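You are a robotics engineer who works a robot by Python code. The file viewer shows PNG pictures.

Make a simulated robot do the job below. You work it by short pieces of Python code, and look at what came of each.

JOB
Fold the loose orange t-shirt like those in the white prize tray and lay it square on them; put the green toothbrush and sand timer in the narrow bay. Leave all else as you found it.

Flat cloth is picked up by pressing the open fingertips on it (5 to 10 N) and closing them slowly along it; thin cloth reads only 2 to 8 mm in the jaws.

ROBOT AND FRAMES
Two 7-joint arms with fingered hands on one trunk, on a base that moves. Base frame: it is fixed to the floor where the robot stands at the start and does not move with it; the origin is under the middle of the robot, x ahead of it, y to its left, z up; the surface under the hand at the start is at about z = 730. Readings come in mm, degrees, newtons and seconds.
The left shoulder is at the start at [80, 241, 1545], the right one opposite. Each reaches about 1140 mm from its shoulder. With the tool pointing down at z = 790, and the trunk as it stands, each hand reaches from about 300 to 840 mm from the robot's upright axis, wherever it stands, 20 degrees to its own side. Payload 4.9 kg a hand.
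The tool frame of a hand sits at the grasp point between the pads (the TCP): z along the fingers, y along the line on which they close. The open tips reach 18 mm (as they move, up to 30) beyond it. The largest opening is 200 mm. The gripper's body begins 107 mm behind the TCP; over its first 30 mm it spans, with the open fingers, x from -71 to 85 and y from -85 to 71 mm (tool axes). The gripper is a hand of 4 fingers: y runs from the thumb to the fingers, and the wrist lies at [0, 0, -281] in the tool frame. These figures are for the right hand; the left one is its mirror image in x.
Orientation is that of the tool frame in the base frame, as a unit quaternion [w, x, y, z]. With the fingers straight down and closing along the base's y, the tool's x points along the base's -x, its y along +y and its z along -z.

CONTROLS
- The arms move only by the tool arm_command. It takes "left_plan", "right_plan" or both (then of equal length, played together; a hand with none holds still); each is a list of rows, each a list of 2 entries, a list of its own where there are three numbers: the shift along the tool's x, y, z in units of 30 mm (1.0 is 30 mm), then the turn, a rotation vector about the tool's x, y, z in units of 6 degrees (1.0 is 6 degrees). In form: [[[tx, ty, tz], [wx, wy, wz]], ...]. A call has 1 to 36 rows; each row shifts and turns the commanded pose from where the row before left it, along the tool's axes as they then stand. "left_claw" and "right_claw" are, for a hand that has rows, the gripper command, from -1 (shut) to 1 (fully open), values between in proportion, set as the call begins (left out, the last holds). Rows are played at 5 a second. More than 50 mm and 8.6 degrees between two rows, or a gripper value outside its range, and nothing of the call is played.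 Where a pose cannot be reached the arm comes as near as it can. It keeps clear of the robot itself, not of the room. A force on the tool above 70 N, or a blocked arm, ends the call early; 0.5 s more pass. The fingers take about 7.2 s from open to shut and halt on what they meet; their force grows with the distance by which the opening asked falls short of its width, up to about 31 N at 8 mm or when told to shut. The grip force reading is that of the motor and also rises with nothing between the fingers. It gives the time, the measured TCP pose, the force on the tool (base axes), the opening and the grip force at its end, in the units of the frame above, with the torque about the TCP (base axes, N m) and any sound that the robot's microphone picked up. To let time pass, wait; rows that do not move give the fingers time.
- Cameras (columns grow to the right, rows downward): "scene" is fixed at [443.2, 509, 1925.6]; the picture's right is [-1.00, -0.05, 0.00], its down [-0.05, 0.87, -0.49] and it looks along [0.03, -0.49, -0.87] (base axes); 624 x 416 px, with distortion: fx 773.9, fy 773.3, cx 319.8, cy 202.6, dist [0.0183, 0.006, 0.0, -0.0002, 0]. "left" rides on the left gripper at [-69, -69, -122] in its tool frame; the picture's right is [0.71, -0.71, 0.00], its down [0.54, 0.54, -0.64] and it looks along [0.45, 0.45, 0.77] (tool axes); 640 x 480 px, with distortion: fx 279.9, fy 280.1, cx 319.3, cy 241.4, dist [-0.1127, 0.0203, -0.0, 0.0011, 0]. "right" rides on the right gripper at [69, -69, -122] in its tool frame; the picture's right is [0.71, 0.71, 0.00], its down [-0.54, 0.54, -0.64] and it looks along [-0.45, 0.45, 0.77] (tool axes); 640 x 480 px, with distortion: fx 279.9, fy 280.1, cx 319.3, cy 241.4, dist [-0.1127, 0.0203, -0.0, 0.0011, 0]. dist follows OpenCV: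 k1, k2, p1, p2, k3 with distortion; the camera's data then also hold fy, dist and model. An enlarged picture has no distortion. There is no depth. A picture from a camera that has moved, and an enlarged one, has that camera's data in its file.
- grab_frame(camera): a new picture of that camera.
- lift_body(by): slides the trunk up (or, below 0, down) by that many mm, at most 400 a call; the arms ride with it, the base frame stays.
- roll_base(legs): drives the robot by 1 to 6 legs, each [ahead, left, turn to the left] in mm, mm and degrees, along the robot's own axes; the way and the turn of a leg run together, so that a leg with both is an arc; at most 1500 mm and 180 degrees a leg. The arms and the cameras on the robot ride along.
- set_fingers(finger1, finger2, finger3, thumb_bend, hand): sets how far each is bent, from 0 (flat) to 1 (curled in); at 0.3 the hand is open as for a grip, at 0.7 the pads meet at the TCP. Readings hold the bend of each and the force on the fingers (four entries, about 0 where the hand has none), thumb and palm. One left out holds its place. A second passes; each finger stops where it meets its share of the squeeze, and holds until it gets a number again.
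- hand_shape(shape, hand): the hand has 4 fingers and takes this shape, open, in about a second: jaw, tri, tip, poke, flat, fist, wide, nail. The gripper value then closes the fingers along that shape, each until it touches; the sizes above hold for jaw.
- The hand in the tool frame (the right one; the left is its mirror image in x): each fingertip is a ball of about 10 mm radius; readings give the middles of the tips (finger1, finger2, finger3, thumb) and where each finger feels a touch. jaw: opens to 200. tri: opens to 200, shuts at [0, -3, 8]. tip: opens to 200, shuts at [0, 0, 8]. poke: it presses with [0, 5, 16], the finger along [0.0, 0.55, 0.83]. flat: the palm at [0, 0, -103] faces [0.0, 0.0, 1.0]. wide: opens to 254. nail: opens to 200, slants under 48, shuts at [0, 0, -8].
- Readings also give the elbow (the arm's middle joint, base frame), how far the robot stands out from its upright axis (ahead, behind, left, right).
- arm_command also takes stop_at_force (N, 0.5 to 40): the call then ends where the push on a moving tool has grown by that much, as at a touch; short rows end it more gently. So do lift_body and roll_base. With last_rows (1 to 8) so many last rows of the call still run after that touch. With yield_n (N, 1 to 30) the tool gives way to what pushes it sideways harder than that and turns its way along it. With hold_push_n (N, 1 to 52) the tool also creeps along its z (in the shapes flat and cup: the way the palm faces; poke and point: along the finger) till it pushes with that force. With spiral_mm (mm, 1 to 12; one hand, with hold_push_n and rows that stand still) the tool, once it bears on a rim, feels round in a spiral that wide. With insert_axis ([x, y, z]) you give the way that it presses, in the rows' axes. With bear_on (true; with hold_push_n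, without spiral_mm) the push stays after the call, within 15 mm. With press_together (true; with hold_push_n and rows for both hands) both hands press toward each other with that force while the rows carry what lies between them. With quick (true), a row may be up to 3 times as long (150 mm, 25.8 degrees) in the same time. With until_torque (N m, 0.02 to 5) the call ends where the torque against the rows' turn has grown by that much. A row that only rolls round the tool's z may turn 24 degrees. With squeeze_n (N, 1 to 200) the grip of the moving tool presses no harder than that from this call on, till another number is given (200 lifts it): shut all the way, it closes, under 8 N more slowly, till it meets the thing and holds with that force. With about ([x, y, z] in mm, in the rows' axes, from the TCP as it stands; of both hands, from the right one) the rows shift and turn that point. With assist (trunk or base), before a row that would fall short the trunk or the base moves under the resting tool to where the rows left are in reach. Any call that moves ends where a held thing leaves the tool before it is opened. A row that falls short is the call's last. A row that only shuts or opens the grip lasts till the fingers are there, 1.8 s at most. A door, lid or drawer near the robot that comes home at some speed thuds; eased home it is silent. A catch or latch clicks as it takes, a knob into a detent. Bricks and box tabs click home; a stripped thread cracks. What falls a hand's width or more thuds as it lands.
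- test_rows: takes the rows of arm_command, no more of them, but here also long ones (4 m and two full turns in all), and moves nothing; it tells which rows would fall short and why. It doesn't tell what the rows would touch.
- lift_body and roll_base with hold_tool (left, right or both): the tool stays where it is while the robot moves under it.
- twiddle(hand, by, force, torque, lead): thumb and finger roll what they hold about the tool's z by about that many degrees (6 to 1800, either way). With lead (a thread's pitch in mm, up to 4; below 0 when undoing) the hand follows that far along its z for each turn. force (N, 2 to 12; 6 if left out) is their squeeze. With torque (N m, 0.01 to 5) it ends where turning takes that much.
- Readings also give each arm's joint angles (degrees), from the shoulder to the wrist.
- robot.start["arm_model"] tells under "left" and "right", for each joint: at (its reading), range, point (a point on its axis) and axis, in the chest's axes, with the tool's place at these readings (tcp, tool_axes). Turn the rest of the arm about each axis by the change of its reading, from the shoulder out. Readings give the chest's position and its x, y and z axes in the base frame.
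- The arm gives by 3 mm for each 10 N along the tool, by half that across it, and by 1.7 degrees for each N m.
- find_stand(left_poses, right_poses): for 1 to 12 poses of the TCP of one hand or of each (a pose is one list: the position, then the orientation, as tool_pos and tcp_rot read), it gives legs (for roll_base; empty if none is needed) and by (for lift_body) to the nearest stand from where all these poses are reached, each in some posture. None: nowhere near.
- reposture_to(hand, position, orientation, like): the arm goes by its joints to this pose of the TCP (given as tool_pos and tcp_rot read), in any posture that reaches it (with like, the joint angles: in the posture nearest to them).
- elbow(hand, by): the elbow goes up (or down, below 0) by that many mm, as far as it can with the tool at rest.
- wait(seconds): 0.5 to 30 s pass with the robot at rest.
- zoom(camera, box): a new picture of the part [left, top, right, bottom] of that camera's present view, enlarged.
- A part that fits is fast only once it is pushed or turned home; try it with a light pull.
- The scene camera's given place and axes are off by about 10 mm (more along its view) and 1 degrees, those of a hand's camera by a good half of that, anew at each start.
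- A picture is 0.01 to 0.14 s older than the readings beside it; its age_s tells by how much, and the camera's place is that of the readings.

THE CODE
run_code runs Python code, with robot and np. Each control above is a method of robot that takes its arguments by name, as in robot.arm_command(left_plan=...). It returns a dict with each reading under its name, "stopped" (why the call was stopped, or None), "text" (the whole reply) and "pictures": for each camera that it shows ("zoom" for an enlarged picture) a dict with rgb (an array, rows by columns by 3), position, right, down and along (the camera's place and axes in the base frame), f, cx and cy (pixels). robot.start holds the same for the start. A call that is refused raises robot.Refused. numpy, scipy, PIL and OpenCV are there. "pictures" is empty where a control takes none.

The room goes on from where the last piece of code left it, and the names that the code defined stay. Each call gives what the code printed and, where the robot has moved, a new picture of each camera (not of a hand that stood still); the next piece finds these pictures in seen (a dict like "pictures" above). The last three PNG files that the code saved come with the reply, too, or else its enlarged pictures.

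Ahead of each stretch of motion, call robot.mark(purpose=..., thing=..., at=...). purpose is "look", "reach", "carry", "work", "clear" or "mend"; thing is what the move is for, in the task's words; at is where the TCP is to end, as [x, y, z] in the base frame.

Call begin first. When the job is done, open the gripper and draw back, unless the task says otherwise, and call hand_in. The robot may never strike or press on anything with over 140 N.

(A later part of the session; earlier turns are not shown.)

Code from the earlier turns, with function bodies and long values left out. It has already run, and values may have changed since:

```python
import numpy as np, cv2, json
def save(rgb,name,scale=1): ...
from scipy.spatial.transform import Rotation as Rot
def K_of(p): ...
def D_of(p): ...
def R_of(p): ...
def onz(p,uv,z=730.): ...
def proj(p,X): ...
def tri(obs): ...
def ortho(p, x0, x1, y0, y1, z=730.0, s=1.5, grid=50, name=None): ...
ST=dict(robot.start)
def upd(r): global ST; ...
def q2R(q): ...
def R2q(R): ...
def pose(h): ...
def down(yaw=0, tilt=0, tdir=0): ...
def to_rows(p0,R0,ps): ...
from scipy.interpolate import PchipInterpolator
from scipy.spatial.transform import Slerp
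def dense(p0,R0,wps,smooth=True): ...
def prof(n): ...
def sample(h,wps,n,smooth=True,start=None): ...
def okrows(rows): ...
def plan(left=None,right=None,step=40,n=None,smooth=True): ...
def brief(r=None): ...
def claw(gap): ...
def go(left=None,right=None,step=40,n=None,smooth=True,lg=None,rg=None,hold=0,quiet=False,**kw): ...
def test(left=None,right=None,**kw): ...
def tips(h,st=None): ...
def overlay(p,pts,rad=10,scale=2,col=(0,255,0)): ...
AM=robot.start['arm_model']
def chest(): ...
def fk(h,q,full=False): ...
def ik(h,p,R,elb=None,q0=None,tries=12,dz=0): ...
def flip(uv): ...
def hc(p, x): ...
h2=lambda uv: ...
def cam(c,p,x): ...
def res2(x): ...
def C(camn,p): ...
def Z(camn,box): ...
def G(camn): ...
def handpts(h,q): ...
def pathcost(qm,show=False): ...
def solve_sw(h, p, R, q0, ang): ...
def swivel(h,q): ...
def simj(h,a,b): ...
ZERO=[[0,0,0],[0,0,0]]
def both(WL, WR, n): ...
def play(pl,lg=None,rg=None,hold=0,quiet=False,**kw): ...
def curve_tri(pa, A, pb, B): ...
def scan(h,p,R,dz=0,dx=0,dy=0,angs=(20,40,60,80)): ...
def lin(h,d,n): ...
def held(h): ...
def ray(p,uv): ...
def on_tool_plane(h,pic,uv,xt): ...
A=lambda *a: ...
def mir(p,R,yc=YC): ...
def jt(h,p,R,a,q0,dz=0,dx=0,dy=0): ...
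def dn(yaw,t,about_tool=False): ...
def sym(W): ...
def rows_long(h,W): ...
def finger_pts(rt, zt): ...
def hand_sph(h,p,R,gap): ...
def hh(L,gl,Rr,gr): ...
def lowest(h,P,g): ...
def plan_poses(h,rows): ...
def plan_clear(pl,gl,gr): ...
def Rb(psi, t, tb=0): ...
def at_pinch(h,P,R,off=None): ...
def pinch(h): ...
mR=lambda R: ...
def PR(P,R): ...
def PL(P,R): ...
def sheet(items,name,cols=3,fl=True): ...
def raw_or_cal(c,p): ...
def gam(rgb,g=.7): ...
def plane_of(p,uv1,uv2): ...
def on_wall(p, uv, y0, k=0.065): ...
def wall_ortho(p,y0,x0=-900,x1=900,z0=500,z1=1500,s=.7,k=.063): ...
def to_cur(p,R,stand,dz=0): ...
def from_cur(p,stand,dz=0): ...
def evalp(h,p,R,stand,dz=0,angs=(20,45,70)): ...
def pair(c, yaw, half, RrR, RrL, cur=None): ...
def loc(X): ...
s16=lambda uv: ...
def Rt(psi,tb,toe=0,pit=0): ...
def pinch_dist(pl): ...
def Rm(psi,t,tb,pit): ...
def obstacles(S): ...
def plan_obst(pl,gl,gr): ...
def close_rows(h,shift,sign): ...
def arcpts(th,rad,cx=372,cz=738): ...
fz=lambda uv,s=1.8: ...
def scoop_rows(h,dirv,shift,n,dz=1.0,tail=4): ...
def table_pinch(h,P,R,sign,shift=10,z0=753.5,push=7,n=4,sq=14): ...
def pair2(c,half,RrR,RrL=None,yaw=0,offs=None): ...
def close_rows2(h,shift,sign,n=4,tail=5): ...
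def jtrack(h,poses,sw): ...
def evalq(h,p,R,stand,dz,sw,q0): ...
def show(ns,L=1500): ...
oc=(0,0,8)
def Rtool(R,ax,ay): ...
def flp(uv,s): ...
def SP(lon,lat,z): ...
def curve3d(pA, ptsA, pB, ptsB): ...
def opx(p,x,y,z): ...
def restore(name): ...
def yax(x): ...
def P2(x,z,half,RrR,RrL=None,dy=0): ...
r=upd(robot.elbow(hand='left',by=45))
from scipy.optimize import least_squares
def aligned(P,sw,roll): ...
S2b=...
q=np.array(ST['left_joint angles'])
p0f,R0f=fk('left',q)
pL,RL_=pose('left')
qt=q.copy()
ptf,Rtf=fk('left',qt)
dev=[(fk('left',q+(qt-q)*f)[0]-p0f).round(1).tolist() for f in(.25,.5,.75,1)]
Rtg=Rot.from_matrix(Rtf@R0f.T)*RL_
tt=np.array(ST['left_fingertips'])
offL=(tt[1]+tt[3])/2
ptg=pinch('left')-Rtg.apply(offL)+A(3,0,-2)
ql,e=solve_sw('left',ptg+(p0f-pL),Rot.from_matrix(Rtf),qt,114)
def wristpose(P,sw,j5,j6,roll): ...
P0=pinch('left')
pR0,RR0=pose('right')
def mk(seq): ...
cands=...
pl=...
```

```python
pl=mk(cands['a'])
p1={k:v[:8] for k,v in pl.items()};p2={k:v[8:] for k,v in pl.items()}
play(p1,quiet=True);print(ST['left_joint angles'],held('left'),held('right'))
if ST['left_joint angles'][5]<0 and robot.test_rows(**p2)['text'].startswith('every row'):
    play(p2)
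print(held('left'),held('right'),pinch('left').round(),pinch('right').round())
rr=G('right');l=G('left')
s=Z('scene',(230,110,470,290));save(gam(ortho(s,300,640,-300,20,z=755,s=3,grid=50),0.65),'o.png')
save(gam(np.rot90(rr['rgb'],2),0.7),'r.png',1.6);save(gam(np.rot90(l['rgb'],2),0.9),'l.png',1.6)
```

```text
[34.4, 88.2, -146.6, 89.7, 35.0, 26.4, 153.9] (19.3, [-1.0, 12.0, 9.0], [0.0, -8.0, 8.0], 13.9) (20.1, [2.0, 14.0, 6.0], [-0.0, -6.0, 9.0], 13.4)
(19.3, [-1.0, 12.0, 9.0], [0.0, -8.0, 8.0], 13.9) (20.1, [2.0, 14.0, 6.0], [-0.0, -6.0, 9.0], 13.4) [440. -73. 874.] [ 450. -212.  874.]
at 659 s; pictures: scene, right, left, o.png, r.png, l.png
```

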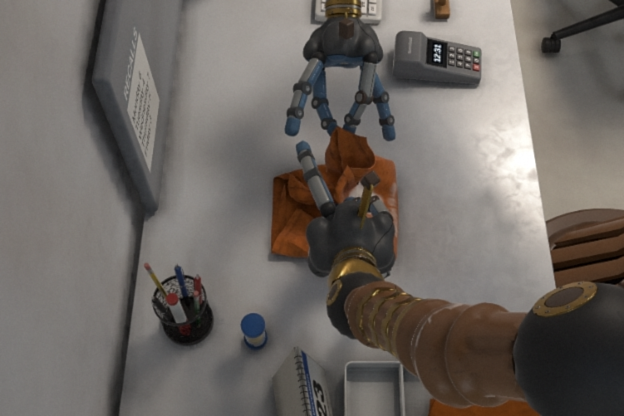

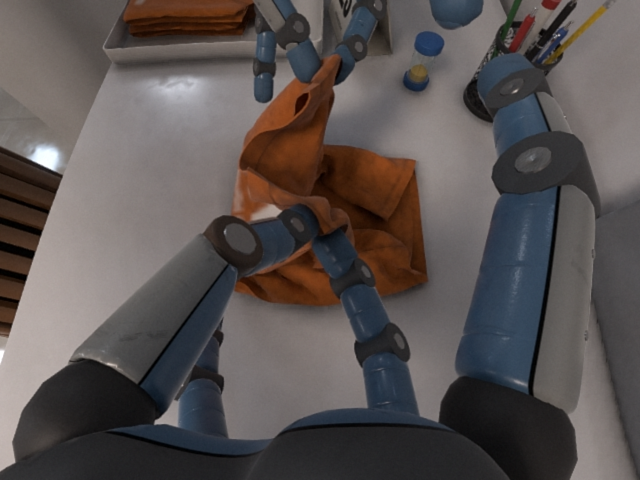

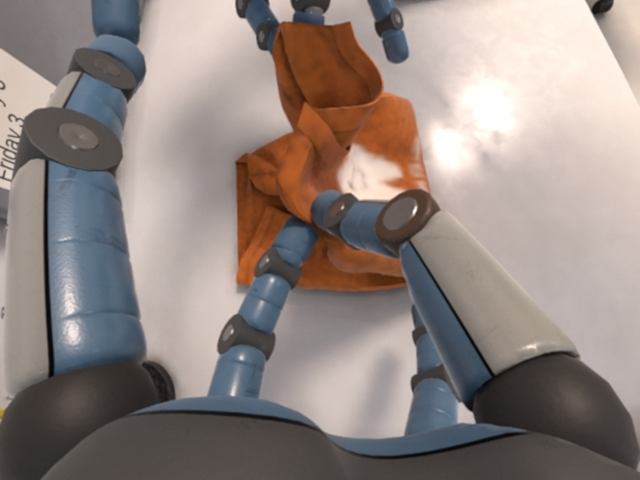

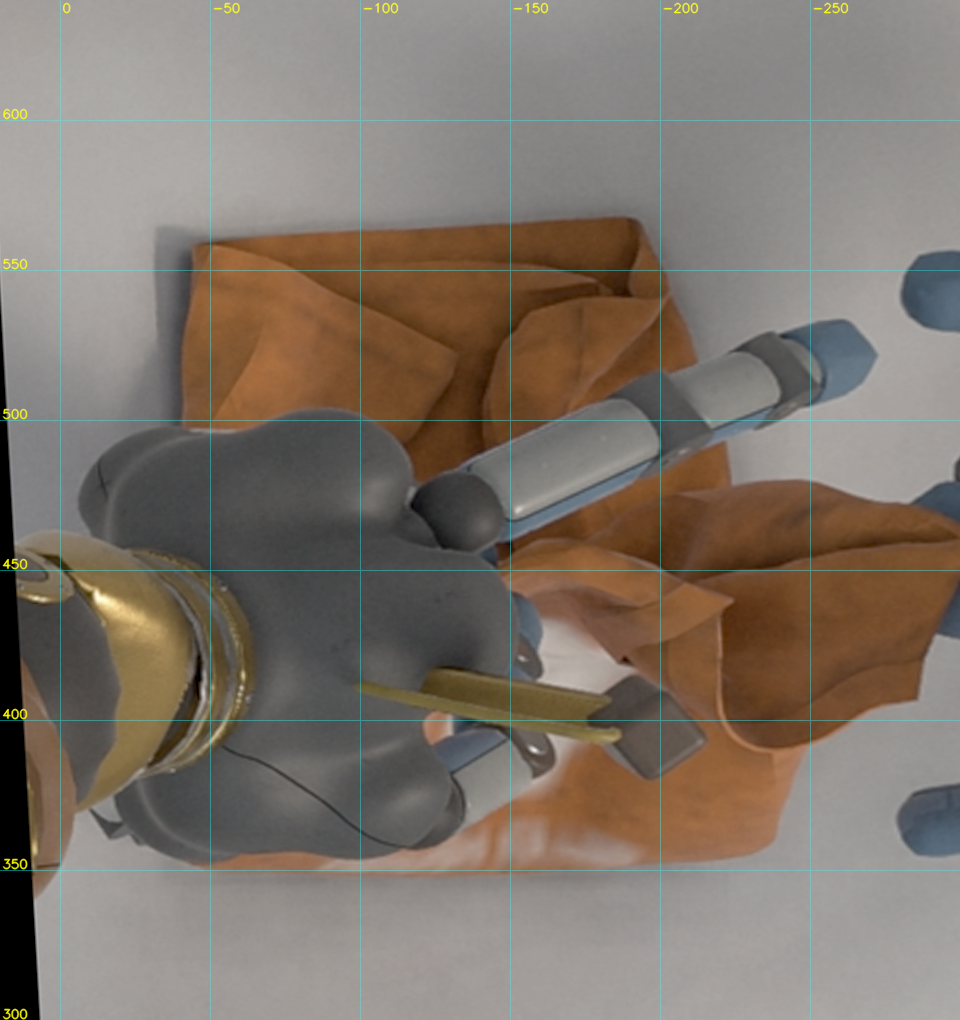

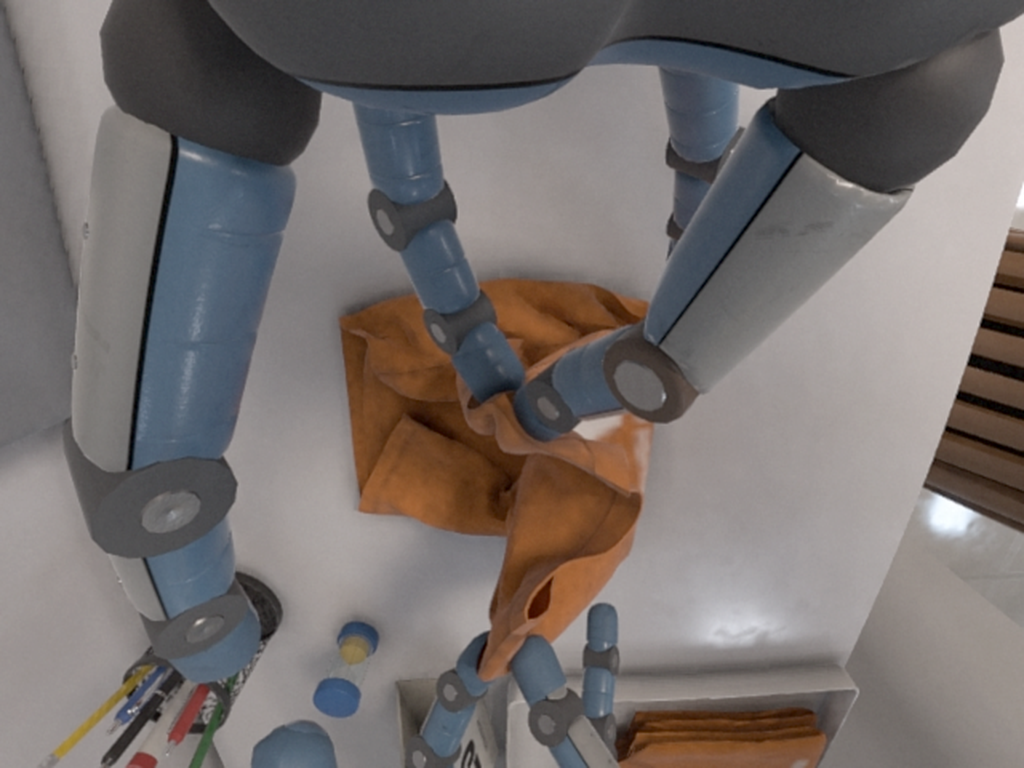

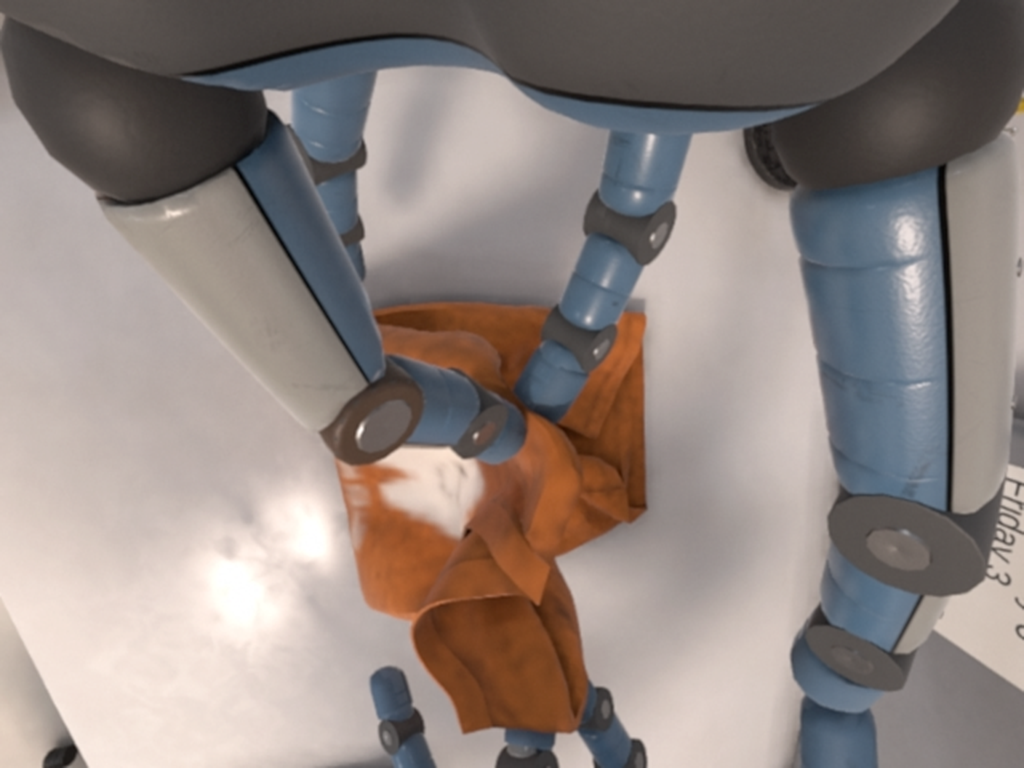

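```python
LO,HI=np.array(AM['left']['range']).T
def jac(h,q):
    P,Rt_,pts=fk(h,q,True);J=np.zeros((6,7))
    for i in range(7):
        dq=q.copy();dq[i]+=.05;P2_,R2_=fk(h,dq)
        J[:3,i]=(P2_-P)/.05;J[3:,i]=np.degrees(Rot.from_matrix(R2_@Rt_.T).as_rotvec())/.05
    return P,Rt_,J
def simik(h,q0,pose0,poses,w=None,sub=2,bias=0.,lam=.05):
    q=np.array(q0,float);w=np.ones(7) if w is None else np.array(w,float)
    Pf,Rf=fk(h,q);dp=Pf-pose0[0];dR=Rot.from_matrix(Rf)*pose0[1].inv();out=[];prev=pose0
    for P in poses:
        for k in range(sub):
            f=(k+1)/sub;p=prev[0]+(P[0]-prev[0])*f+dp;R=dR*Slerp([0,1],Rot.concatenate([prev[1],P[1]]))(f)
            for it in range(3):
                Pc,Rc,J=jac(h,q);e=np.r_[(p-Pc)/5,np.degrees((R*Rot.from_matrix(Rc).inv()).as_rotvec())];J[:3]/=5
                ww=w.copy()
                for _ in range(3):
                    Jw=J/ww;dq=(Jw.T@np.linalg.solve(Jw@Jw.T+lam**2*np.eye(6),e))/ww
                    bad=((q+dq>HI)|(q+dq<LO))&(ww<1e3)
                    if not bad.any(): break
                    ww[bad]=1e4
                q=np.clip(q+dq,LO,HI)
        prev=P;out.append((q.round().astype(int).tolist(),round(float(np.linalg.norm(e)),1),round(swivel(h,q))))
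    return out
def poses_from(p,R,rows):
    o=[]
    for t_,w_ in rows:
        p=p+R.apply(np.array(t_)*30);R=R*Rot.from_rotvec(np.radians(np.array(w_)*6));o.append((p,R))
    return o
ps1=poses_from(pL,RL_,p1['left_plan'])
for w in([1]*7,[1,1,1,1,2,2,2],[2,2,2,2,1,1,1]):
    print(w);[print('  ',o) for o in simik('left',q,(pL,RL_),ps1,w)]
print(ST['left_joint angles'])
```

```text
[1, 1, 1, 1, 1, 1, 1]
   ([49, 82, -134, 106, 40, -4, 116], 0.0, 115)
   ([46, 84, -135, 106, 42, -5, 118], 0.0, 118)
   ([43, 87, -138, 105, 45, 0, 120], 0.0, 123)
   ([40, 89, -141, 103, 47, 5, 123], 0.0, 128)
   ([37, 91, -144, 100, 49, 11, 126], 0.0, 133)
   ([35, 91, -146, 97, 44, 17, 136], 0.0, 136)
   ([35, 89, -146, 93, 37, 21, 148], 0.0, 136)
   ([34, 88, -147, 89, 35, 27, 154], 0.0, 137)
[1, 1, 1, 1, 2, 2, 2]
   ([49, 82, -134, 106, 40, -4, 116], 0.0, 115)
   ([46, 84, -135, 106, 42, -5, 118], 0.0, 118)
   ([43, 87, -138, 105, 45, 0, 121], 0.0, 123)
   ([40, 89, -141, 103, 47, 5, 123], 0.0, 128)
   ([37, 91, -144, 100, 49, 11, 126], 0.0, 133)
   ([35, 91, -146, 97, 46, 17, 134], 0.0, 137)
   ([34, 90, -147, 93, 40, 22, 145], 0.0, 138)
   ([34, 88, -147, 89, 36, 27, 154], 0.0, 138)
[2, 2, 2, 2, 1, 1, 1]
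   ([49, 82, -134, 106, 40, -4, 116], 0.0, 115)
   ([46, 84, -135, 106, 43, -5, 117], 0.0, 118)
   ([43, 87, -138, 105, 47, 0, 119], 0.0, 123)
   ([40, 89, -141, 103, 49, 5, 122], 0.0, 129)
   ([37, 91, -144, 100, 49, 11, 126], 0.0, 133)
   ([35, 91, -147, 97, 48, 18, 133], 0.0, 138)
   ([34, 90, -147, 93, 40, 22, 145], 0.0, 138)
   ([34, 88, -147, 89, 35, 27, 154], 0.0, 137)
[34.4, 88.2, -146.6, 89.7, 35.0, 26.4, 153.9]
at 659 s; pictures: none, as the robot has not moved
```

```python
qc=np.array(ST['left_joint angles']);PLc=pose('left');PRc=pose('right')
print(PLc[1].apply([0,0,1]).round(2),PLc[1].apply([0,1,0]).round(2))
def build(o1,o2,o3):
    W=[P2(452,869,70,Rt(42,60),Rt(*o1)),P2(468,860,70,Rt(30,58),Rt(*o2)),P2(490,842,71,Rt(18,54),Rt(*o3)),P2(513,813,71,Rt(8,50),Rt(8,44)),P2(526,790,71,Rt(0,44))]
    pl,d=both([w[0] for w in W],[w[1] for w in W],14);return pl
res=[]
for o1 in[(56,36,0,-12),(56,32,0,-5),(58,40,0,-22),(55,28,0,0)]:
    for o2 in[(45,24,0,-8),(42,28,0,0),(42,20,0,0)]:
        for o3 in[(24,30,0,3),(24,36,0,5)]:
            pl=build(o1,o2,o3)
            o=simik('left',qc,PLc,poses_from(*PLc,pl['left_plan']),sub=1)
            ok=max(x[1] for x in o)<1
            print(o1,o2,o3,len(o),ok,o[-1][0],min(x[0][5] for x in o),max(x[0][6] for x in o),min(plan_clear(pl,0,0))[0])
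```

```text
[ 0.08 -0.8  -0.6 ] [ 0.81  0.4  -0.42]
(56, 36, 0, -12) (45, 24, 0, -8) (24, 30, 0, 3) 14 True [37, 66, -119, 65, 135, -37, 90] -37 153 20
(56, 36, 0, -12) (45, 24, 0, -8) (24, 36, 0, 5) 14 True [37, 67, -120, 65, 137, -37, 88] -37 153 20
(56, 36, 0, -12) (42, 28, 0, 0) (24, 30, 0, 3) 14 False [38, 64, -116, 65, 130, -39, 92] -39 153 18
(56, 36, 0, -12) (42, 28, 0, 0) (24, 36, 0, 5) 14 False [38, 65, -117, 65, 132, -38, 91] -38 153 18
(56, 36, 0, -12) (42, 20, 0, 0) (24, 30, 0, 3) 14 False [36, 67, -121, 65, 139, -36, 87] -36 153 17
(56, 36, 0, -12) (42, 20, 0, 0) (24, 36, 0, 5) 14 False [36, 68, -121, 65, 140, -36, 87] -36 153 17
(56, 32, 0, -5) (45, 24, 0, -8) (24, 30, 0, 3) 14 False [28, 84, -147, 85, 77, 9, 170] -7 170 14
(56, 32, 0, -5) (45, 24, 0, -8) (24, 36, 0, 5) 14 False [38, 66, -118, 65, 133, -38, 90] -38 170 14
(56, 32, 0, -5) (42, 28, 0, 0) (24, 30, 0, 3) 14 False [28, 84, -147, 85, 79, 9, 169] -2 169 14
(56, 32, 0, -5) (42, 28, 0, 0) (24, 36, 0, 5) 14 False [27, 84, -147, 85, 79, 9, 169] -2 169 14
(56, 32, 0, -5) (42, 20, 0, 0) (24, 30, 0, 3) 14 False [28, 84, -147, 85, 76, 10, 171] -10 171 14
(56, 32, 0, -5) (42, 20, 0, 0) (24, 36, 0, 5) 14 False [28, 84, -147, 85, 76, 10, 171] -10 171 14
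(58, 40, 0, -22) (45, 24, 0, -8) (24, 30, 0, 3) 15 True [38, 65, -118, 65, 133, -38, 91] -38 151 21
(58, 40, 0, -22) (45, 24, 0, -8) (24, 36, 0, 5) 15 False [38, 65, -118, 65, 133, -38, 90] -38 151 21
(58, 40, 0, -22) (42, 28, 0, 0) (24, 30, 0, 3) 15 False [38, 65, -118, 65, 133, -38, 90] -38 151 21
(58, 40, 0, -22) (42, 28, 0, 0) (24, 36, 0, 5) 15 False [38, 66, -118, 65, 134, -38, 90] -38 151 21
(58, 40, 0, -22) (42, 20, 0, 0) (24, 30, 0, 3) 16 True [37, 66, -119, 65, 136, -37, 89] -37 151 18
(58, 40, 0, -22) (42, 20, 0, 0) (24, 36, 0, 5) 16 True [37, 66, -119, 65, 135, -37, 89] -37 151 18
(55, 28, 0, 0) (45, 24, 0, -8) (24, 30, 0, 3) 14 False [38, 65, -118, 65, 133, -38, 90] -38 165 12
(55, 28, 0, 0) (45, 24, 0, -8) (24, 36, 0, 5) 14 False [38, 65, -118, 65, 133, -38, 90] -38 165 12
(55, 28, 0, 0) (42, 28, 0, 0) (24, 30, 0, 3) 14 False [39, 64, -115, 65, 128, -40, 93] -40 164 12
(55, 28, 0, 0) (42, 28, 0, 0) (24, 36, 0, 5) 14 False [38, 64, -115, 65, 129, -39, 92] -39 163 12
(55, 28, 0, 0) (42, 20, 0, 0) (24, 30, 0, 3) 14 False [28, 83, -147, 85, 75, 10, 172] -10 172 12
(55, 28, 0, 0) (42, 20, 0, 0) (24, 36, 0, 5) 14 False [38, 65, -116, 65, 131, -39, 92] -39 171 12
at 659 s; pictures: none, as the robot has not moved
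```

```python
pl=build((56,36,0,-17),(44,21,0,-9),(25,28,0,2))
pp=poses_from(*PLc,pl['left_plan'])
for o in simik('left',qc,PLc,pp,sub=3): print(o)
print(simik('left',qc,PLc,pp,w=[1,1,1,1,3,1,3],sub=2)[-1],simik('left',qc,PLc,pp,w=[3,3,3,3,1,1,1],sub=2)[-1])
print(min(plan_clear(pl,0,0)),plan_obst(pl,0,0),pinch_dist(pl),robot.test_rows(**pl)['text'].split('\n')[0])
```

```text
([35, 89, -146, 92, 35, 22, 152], 0.0, 136)
([36, 89, -143, 96, 35, 14, 149], 0.0, 133)
([38, 89, -140, 100, 34, 1, 145], 0.0, 128)
([38, 88, -138, 103, 33, -9, 145], 0.0, 124)
([32, 92, -140, 103, 41, -11, 150], 0.0, 130)
([24, 97, -146, 101, 51, -9, 154], 0.0, 139)
([21, 98, -147, 98, 83, -10, 130], 0.1, 141)
([26, 93, -139, 93, 104, -17, 110], 0.0, 132)
([30, 88, -133, 89, 112, -25, 103], 0.0, 124)
([32, 83, -129, 84, 118, -30, 100], 0.0, 118)
([36, 78, -125, 80, 122, -32, 95], 0.0, 111)
([39, 72, -121, 76, 126, -34, 91], 0.0, 105)
([40, 67, -118, 71, 129, -37, 88], 0.0, 100)
([39, 66, -117, 67, 131, -38, 90], 0.0, 100)
([38, 65, -117, 65, 132, -38, 91], 0.0, 99)
([43, 51, -95, 65, 101, -52, 101], 0.0, 71) ([32, 73, -131, 65, 160, -32, 76], 0.0, 118)
(20, 's-', 's+') {'left': {'calmid': 63, 'caltop': 49, 'timer': 54, 'pens': 46, 'table': 43}, 'right': {'table': 44}} [139, 139, 140, 140, 140, 140, 140, 140, 141, 142, 142, 142, 142, 142, 142] every row is in reach
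at 659 s; pictures: scene
```

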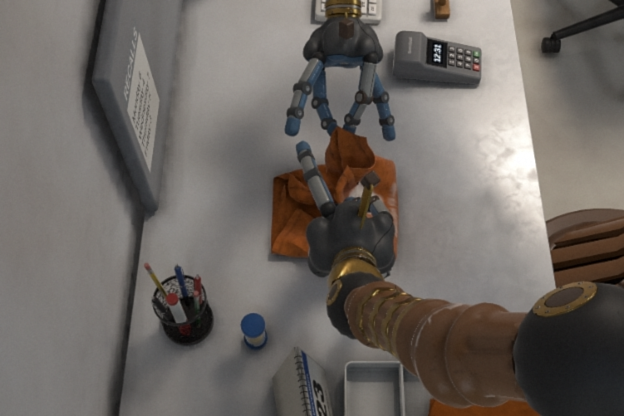

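```python
pl=build((56,31,0,-23),(44,13,0,-15),(25,22,0,-3))
pp=poses_from(*PLc,pl['left_plan'])
o=simik('left',qc,PLc,pp,sub=3);print([(x[0][2],x[0][4],x[0][5],x[0][6]) for x in o],max(x[1] for x in o))
cl=min(plan_clear(pl,0,0));ob=plan_obst(pl,0,0);t=robot.test_rows(**pl)['text']
print(cl,ob,t.split('\n')[0])
if t.startswith('every row') and cl[0]>10 and max(x[1] for x in o)<1 and o[-1][0][5]<-20:
    k=9
    p1={h:v[:k] for h,v in pl.items()};p2={h:v[k:] for h,v in pl.items()}
    play(p1,quiet=True);print(ST['left_joint angles'],o[k-1][0],held('left'),held('right'))
    if ST['left_joint angles'][5]<-5: play(p2)
    print(held('left'),held('right'),pinch('left').round(),pinch('right').round())
    rr=G('right');l=G('left')
    s=Z('scene',(230,110,470,290));save(gam(ortho(s,300,640,-300,20,z=755,s=3,grid=50),0.65),'o.png')
    save(gam(np.rot90(rr['rgb'],2),0.7),'r.png',1.6);save(gam(np.rot90(l['rgb'],2),0.9),'l.png',1.6)
```

```text
[(-145, 35, 22, 152), (-143, 35, 12, 148), (-138, 33, -2, 144), (-134, 28, -16, 141), (-133, 29, -25, 143), (-134, 39, -29, 146), (-135, 50, -32, 148), (-136, 62, -29, 145), (-137, 78, -25, 137), (-134, 94, -25, 124), (-129, 104, -28, 114), (-124, 111, -32, 105), (-119, 117, -35, 97), (-114, 122, -39, 91), (-113, 124, -40, 93), (-113, 125, -41, 94)] 0.0
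(19, 's-', 's+') {'left': {'calmid': 63, 'caltop': 49, 'timer': 54, 'pens': 46, 'table': 43}, 'right': {'table': 44}} every row is in reach
[33.5, 83.3, -125.8, 96.1, 72.3, -36.7, 131.2] [26, 92, -137, 96, 78, -25, 137] (19.3, [-1.0, 12.0, 9.0], [0.0, -8.0, 8.0], 14.2) (20.1, [2.0, 14.0, 6.0], [-0.0, -6.0, 9.0], 13.9)
left p [521.  -62.  797.3] z [ 0.05 -0.69 -0.72] y [-0.05  0.72 -0.69] F [0.1, 2.1, 0.7] gap 0.6 grip 13.5 J [41.0, 58.4, -106.9, 65.4, 115.4, -44.3, 97.8] elb [182.0, 309.0, 1201.0]
right p [ 529.9 -211.3  797.7] z [-0.05  0.69 -0.72] y [ 0.05 -0.72 -0.69] F [-1.1, -1.5, 0.1] gap 0.0 grip 13.9 J [31.2, 64.7, -114.8, 56.4, 135.7, -46.2, 83.1] elb [233.0, -562.0, 1238.0]
t 664.2 stopped None chest [-198.5, -148.0, 1445.4]
  > left joints allow a turn about the tool's z of: [270.0, -90.0]
  > right joints allow a turn about the tool's z of: [100.0, -260.0]
(20.5, [-2.0, 12.0, 8.0], [0.0, -8.0, 8.0], 13.5) (20.1, [2.0, 14.0, 6.0], [-0.0, -6.0, 9.0], 13.9) [522. -66. 790.] [ 530. -209.  789.]
at 665 s; pictures: scene, right, left, o.png, r.png, l.png
```

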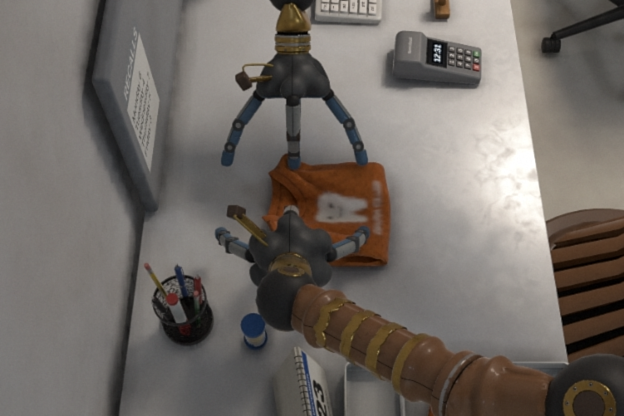

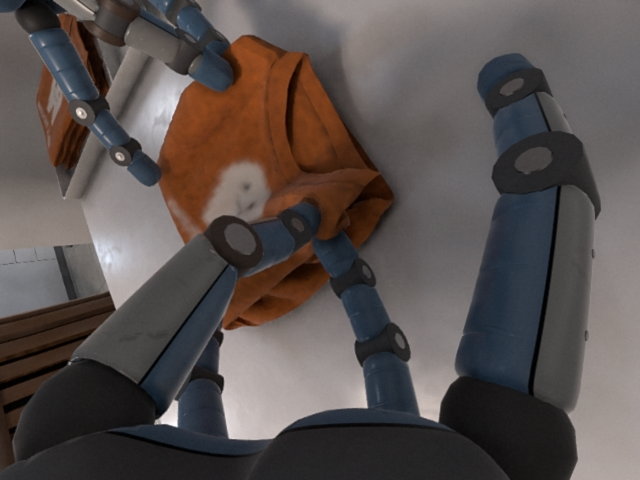

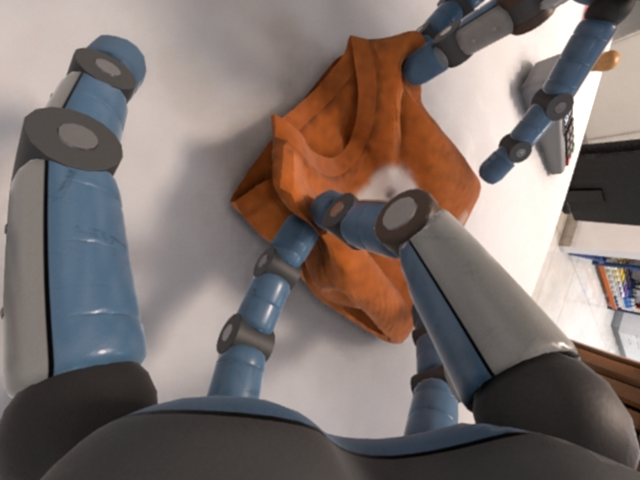

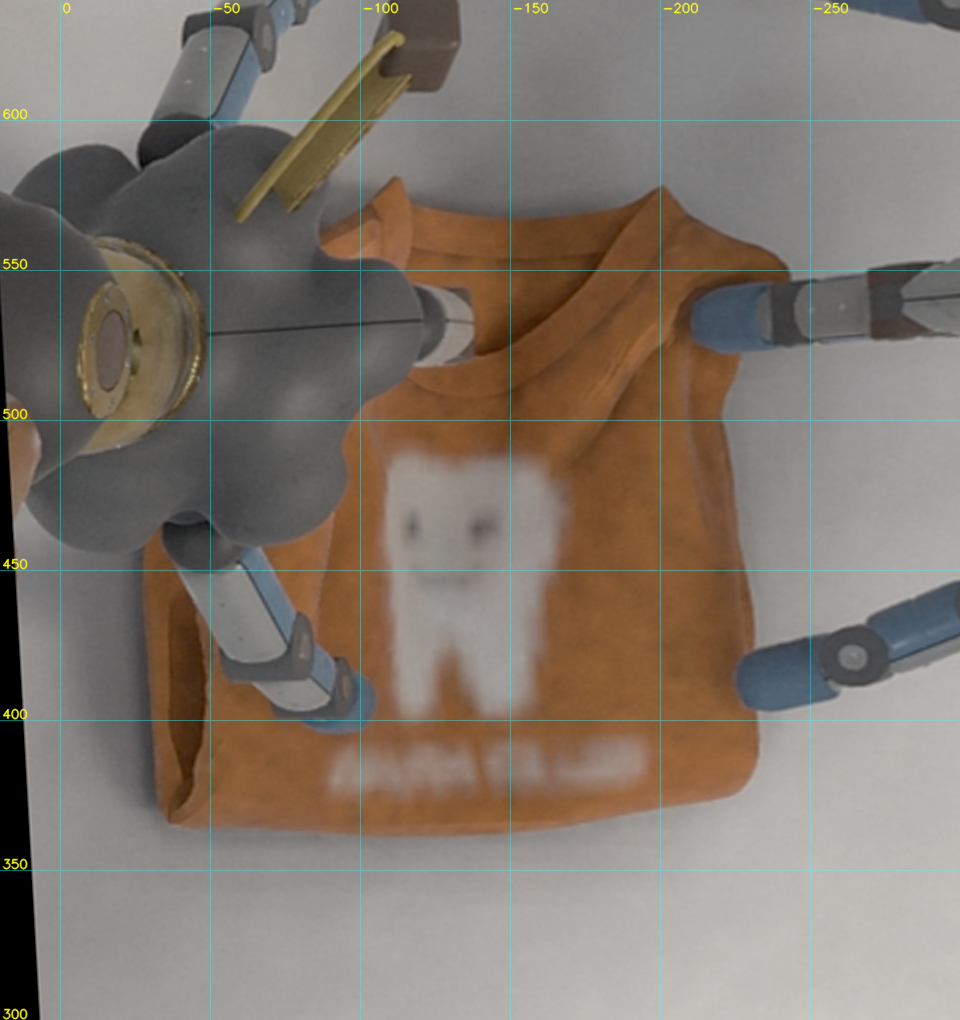

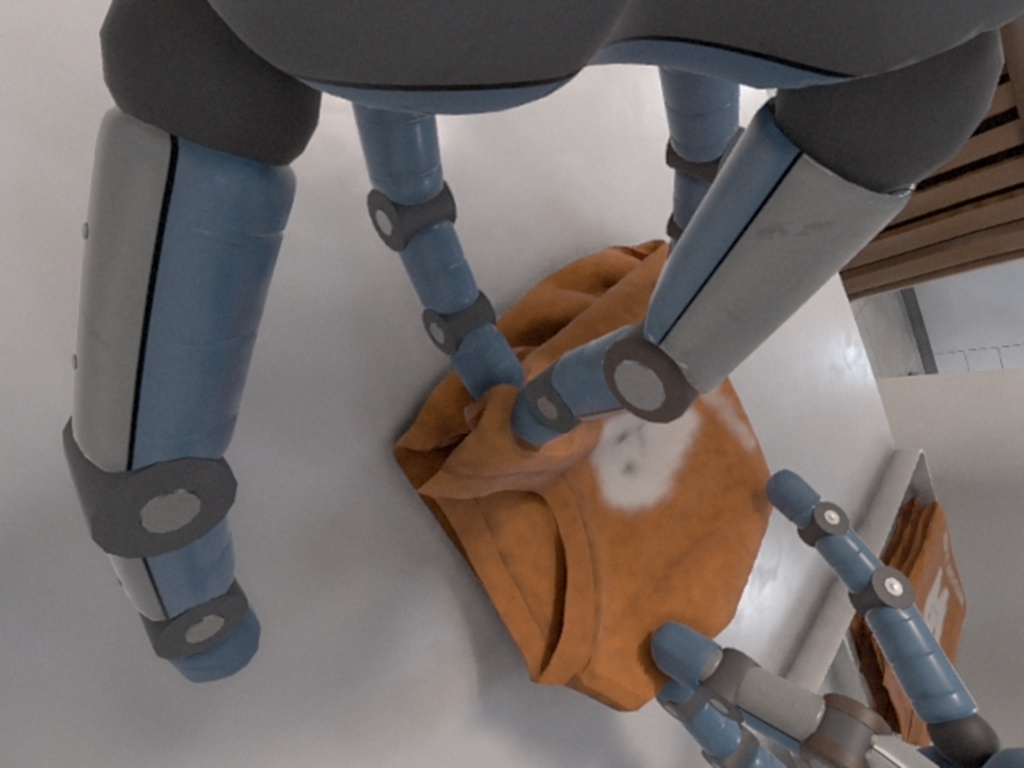

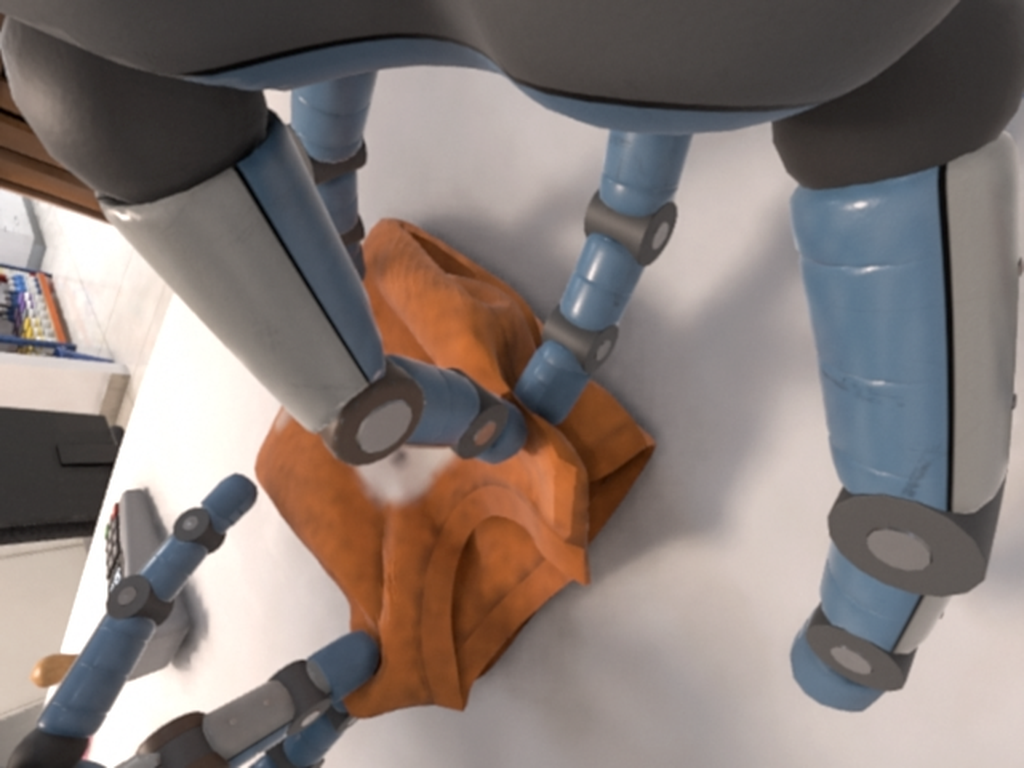

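```python
S3_=[pair2((526,-136.5,779),75,Rt(0,43),yaw=3.5),pair2((526,-135.5,769),78.5,Rt(0,42),yaw=3)]
pl,d=both([w[0] for w in S3_],[w[1] for w in S3_],5)
print(plan_obst(pl,0,0),pinch_dist(pl))
play(pl);print(held('left'),held('right'),pinch('left').round(),pinch('right').round())
rr=G('right');l=G('left')
s=Z('scene',(230,110,470,290));save(gam(ortho(s,300,640,-300,20,z=755,s=3,grid=50),0.65),'o.png')
save(gam(np.rot90(rr['rgb'],2),0.7),'r.png',1.6);save(gam(np.rot90(l['rgb'],2),0.9),'l.png',1.6)
```

```text
{'left': {'cal': 69, 'calmid': 52, 'caltop': 35, 'timer': 39, 'pens': 40, 'table': 22}, 'right': {'table': 23}} [145, 148, 151, 155, 157]
left p [520.6 -53.9 775.9] z [ 0.04 -0.67 -0.74] y [-0.04  0.74 -0.67] F [-0.3, 0.2, 2.1] gap 0.6 grip 14.1 J [39.1, 58.4, -107.8, 61.8, 116.6, -44.9, 95.5] elb [189.0, 298.0, 1200.0]
right p [ 529.8 -216.4  777.3] z [-0.04  0.67 -0.74] y [ 0.04 -0.74 -0.67] F [-0.7, -1.7, -0.7] gap 0.0 grip 13.9 J [30.2, 63.7, -115.4, 54.3, 134.7, -45.5, 83.8] elb [233.0, -554.0, 1231.0]
t 668.6 stopped None chest [-198.5, -148.1, 1445.0]
  > left joints allow a turn about the tool's z of: [270.0, -100.0]
  > right joints allow a turn about the tool's z of: [100.0, -260.0]
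(20.2, [-2.0, 12.0, 8.0], [0.0, -8.0, 8.0], 14.1) (20.1, [2.0, 14.0, 6.0], [-0.0, -6.0, 9.0], 13.9) [521. -58. 769.] [ 530. -214.  769.]
at 669 s; pictures: scene, right, left, o.png, r.png, l.png
```

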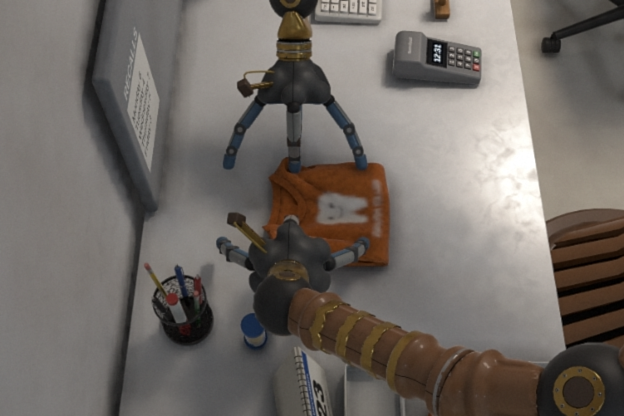

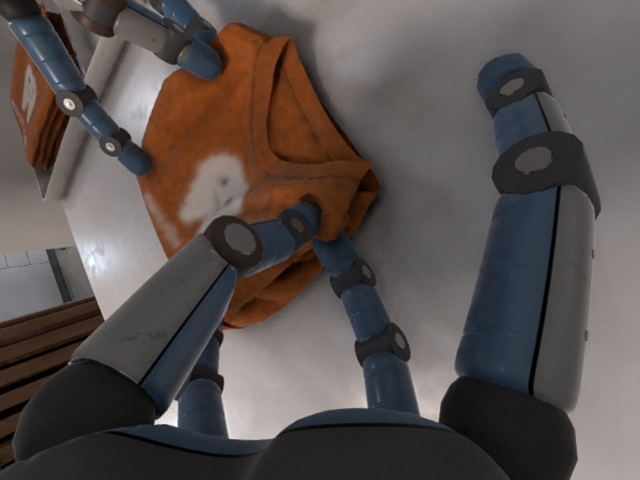

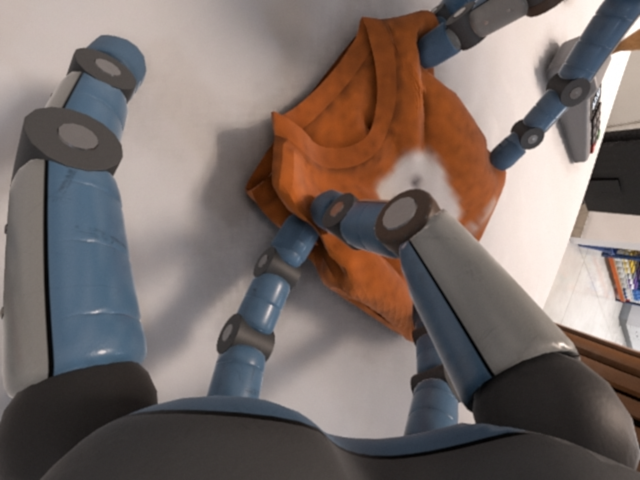

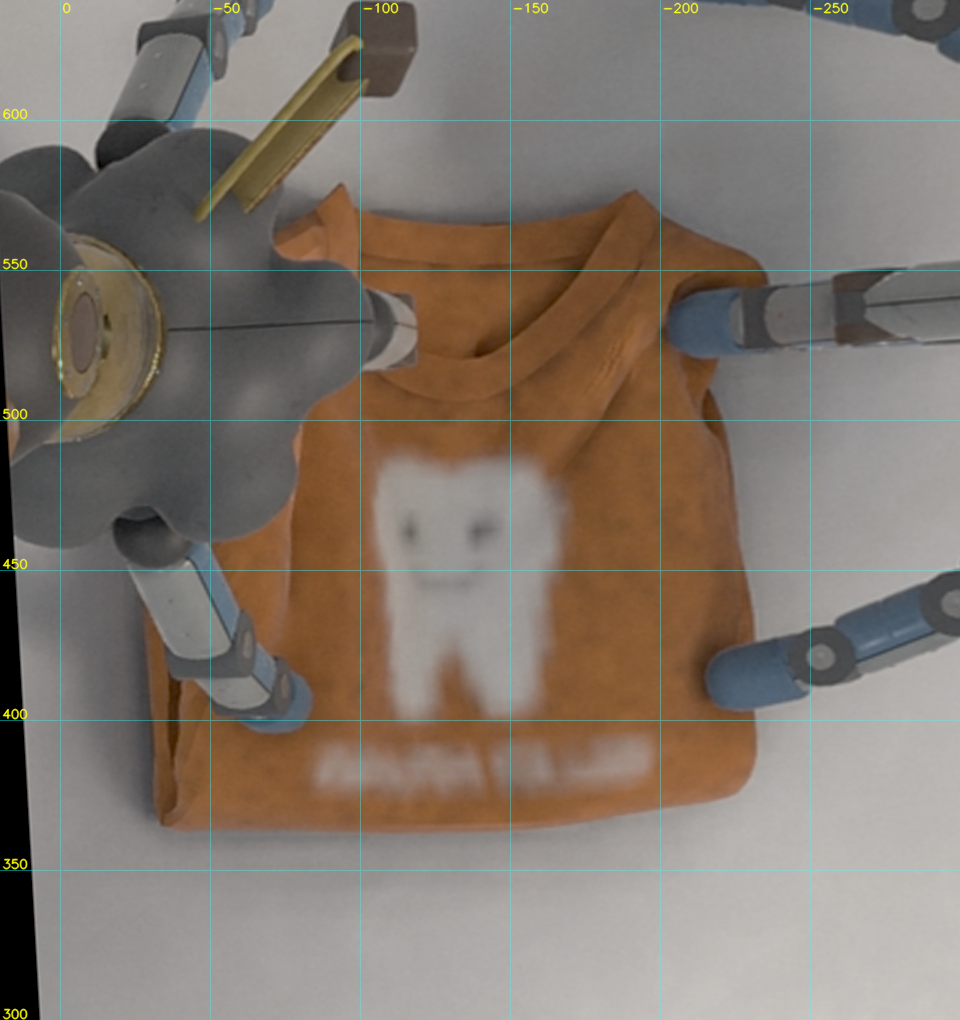

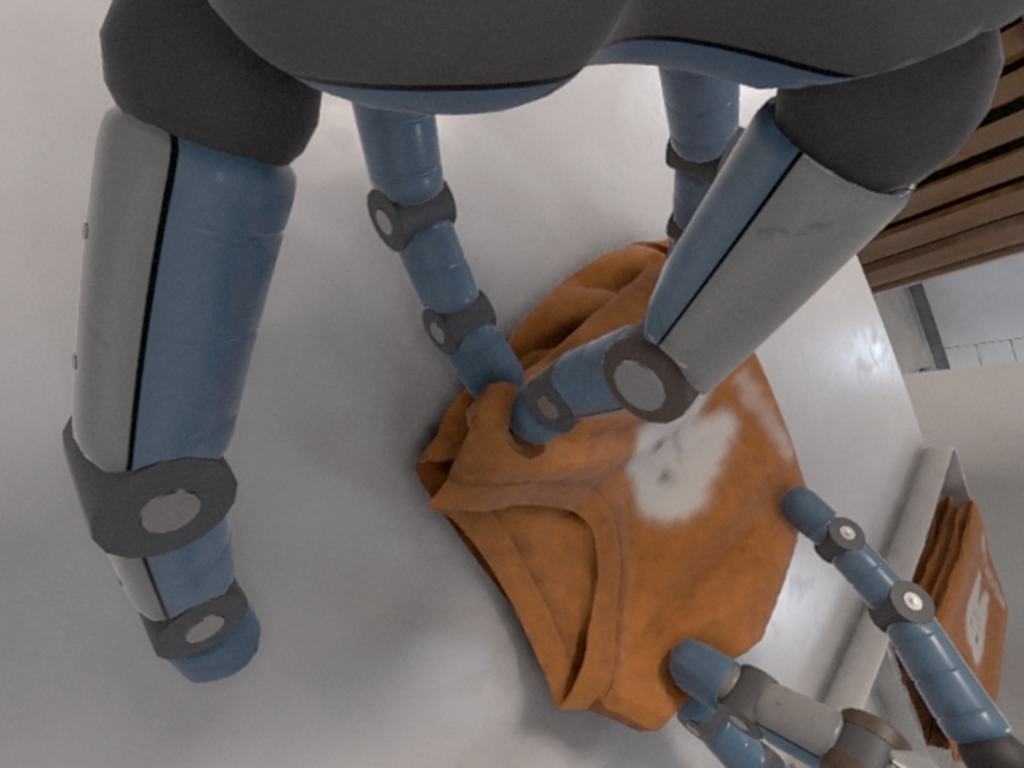

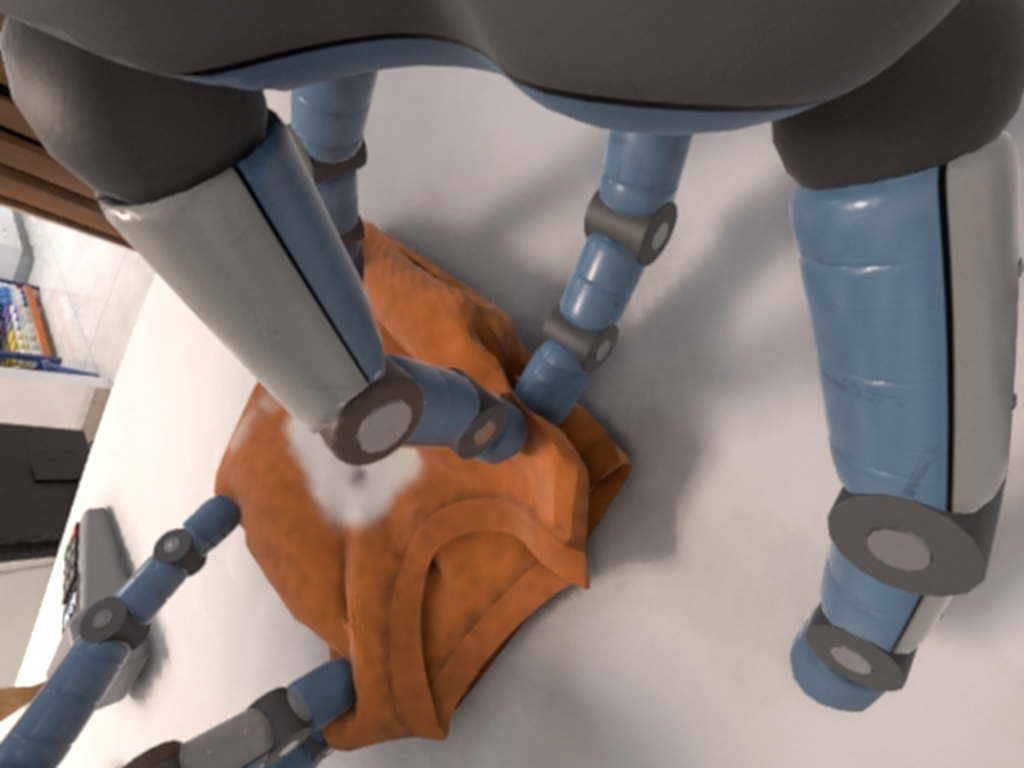

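```python
pL,RL_=pose('left');pR,RR_=pose('right')
WL=[(pL+A(-3,7,6),RL_),(pL+A(-20,9,36),mR(Rb(4,0,34))),at_pinch('left',(465,-35,850),mR(Rb(38,0,18)),off=oc),at_pinch('left',(435,-35,872),mR(Rb(100,0,8)),off=oc),at_pinch('left',(480,-35,835),mR(Rb(167,0,9)),off=oc)]
WR=[(pR+A(0,-7,6),RR_),(pR+A(0,-22,32),Rb(6,0,36)),at_pinch('right',(530,-290,845),Rb(40,0,20),off=oc),at_pinch('right',(530,-320,860),Rb(105,0,12),off=oc),at_pinch('right',(505,-262,830),Rb(188,0,10),off=oc)]
pl,d=both(WL,WR,26)
pl={k:[ZERO]+v for k,v in pl.items()}
print(len(pl['left_plan']),min(plan_clear(pl,26,26)),plan_obst(pl,26,26))
print(robot.test_rows(**pl)['text'])
for h in('left','right'):
    LO,HI=np.array(AM[h]['range']).T
    o=simik(h,np.array(ST[h+'_joint angles']),pose(h),plan_poses(h,pl[h+'_plan']),sub=2);print(h,o[::4],o[-1])
```

```text
27 (61, 's-', 's+') {'left': {'cal': 70, 'calmid': 42, 'caltop': 34, 'timer': 39, 'pens': 32, 'back': 76, 'table': 13}, 'right': {'term': 76, 'back': 66, 'table': 15}}
every row is in reach
left fingertips at the last pose, as now bent (base frame): [[367.0, -59.0, 840.0], [480.0, -46.0, 837.0], [592.0, -9.0, 833.0], [478.0, -27.0, 834.0]]
right fingertips at the last pose, as now bent (base frame): [[391.0, -277.0, 830.0], [502.0, -249.0, 834.0], [620.0, -246.0, 836.0], [506.0, -267.0, 829.0]]
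left [([39, 58, -108, 62, 117, -45, 96], 0.0, 88), ([40, 73, -118, 81, 104, -43, 104], 0.0, 101), ([36, 82, -123, 91, 92, -44, 96], 0.0, 109), ([34, 86, -124, 95, 89, -47, 73], 0.0, 112), ([32, 88, -126, 97, 86, -47, 49], 0.0, 115), ([31, 87, -127, 95, 87, -46, 21], 0.0, 116), ([30, 85, -126, 89, 90, -46, -11], 0.0, 115)] ([29, 84, -126, 86, 91, -46, -20], 0.0, 115)
right [([30, 64, -115, 54, 135, -46, 84], 0.0, 101), ([33, 77, -124, 70, 125, -40, 87], 0.0, 112), ([32, 84, -127, 76, 114, -41, 72], 0.0, 118), ([33, 85, -126, 77, 108, -45, 44], 0.0, 117), ([33, 85, -125, 79, 103, -47, 17], 0.0, 116), ([32, 84, -124, 80, 99, -48, -13], 0.0, 114), ([30, 82, -124, 80, 95, -47, -40], 0.0, 113)] ([29, 82, -124, 81, 94, -47, -47], 0.0, 113)
at 670 s; pictures: scene
```

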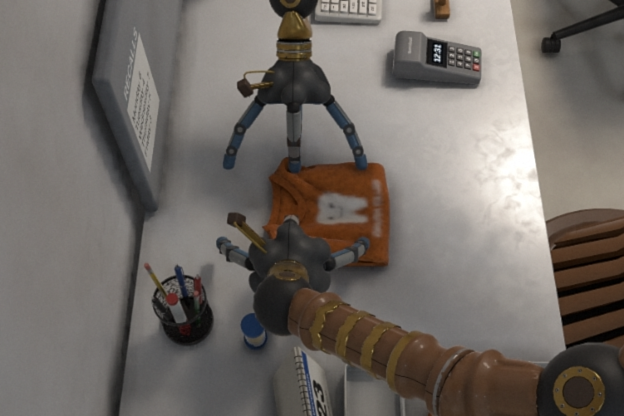

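```python
pl={k:[ZERO]+v for k,v in pl.items()}
robot.mark(purpose='clear',thing='shoulders of the folded orange t-shirt',at=WR[-1][0].round().tolist())
play(pl,lg=26,rg=26)
rr=G('right');l=G('left')
s=Z('scene',(230,110,470,290));save(gam(ortho(s,300,640,-300,20,z=750,s=3,grid=50),0.65),'o.png')
zr=Z('right',(130,40,530,340));save(gam(np.rot90(zr['rgb'],2),0.6),'r.png',1.8)
zl=Z('left',(110,40,510,340));save(gam(np.rot90(zl['rgb'],2),0.8),'l.png',1.8)
```

```text
left p [480.1 -33.4 843.1] z [-0.   -0.16 -0.99] y [ 0.22 -0.96  0.15] F [-0.9, 1.2, -0.1] gap 25.6 grip 0.1 J [29.5, 83.1, -125.3, 86.0, 90.2, -46.7, -20.5] elb [274.0, 281.0, 1367.0]
right p [ 504.2 -263.   838.4] z [-0.    0.17 -0.99] y [-0.14  0.98  0.16] F [-0.2, -1.2, 1.0] gap 25.0 grip 0.0 J [28.4, 81.7, -124.2, 80.9, 93.2, -47.2, -46.0] elb [277.0, -567.0, 1357.0]
t 676.3 stopped None chest [-198.1, -148.4, 1444.9]
  > left joints allow a turn about the tool's z of: [150.0, -190.0]
  > right joints allow a turn about the tool's z of: [230.0, -120.0]
at 676 s; pictures: scene, right, left, o.png, r.png, l.png
```

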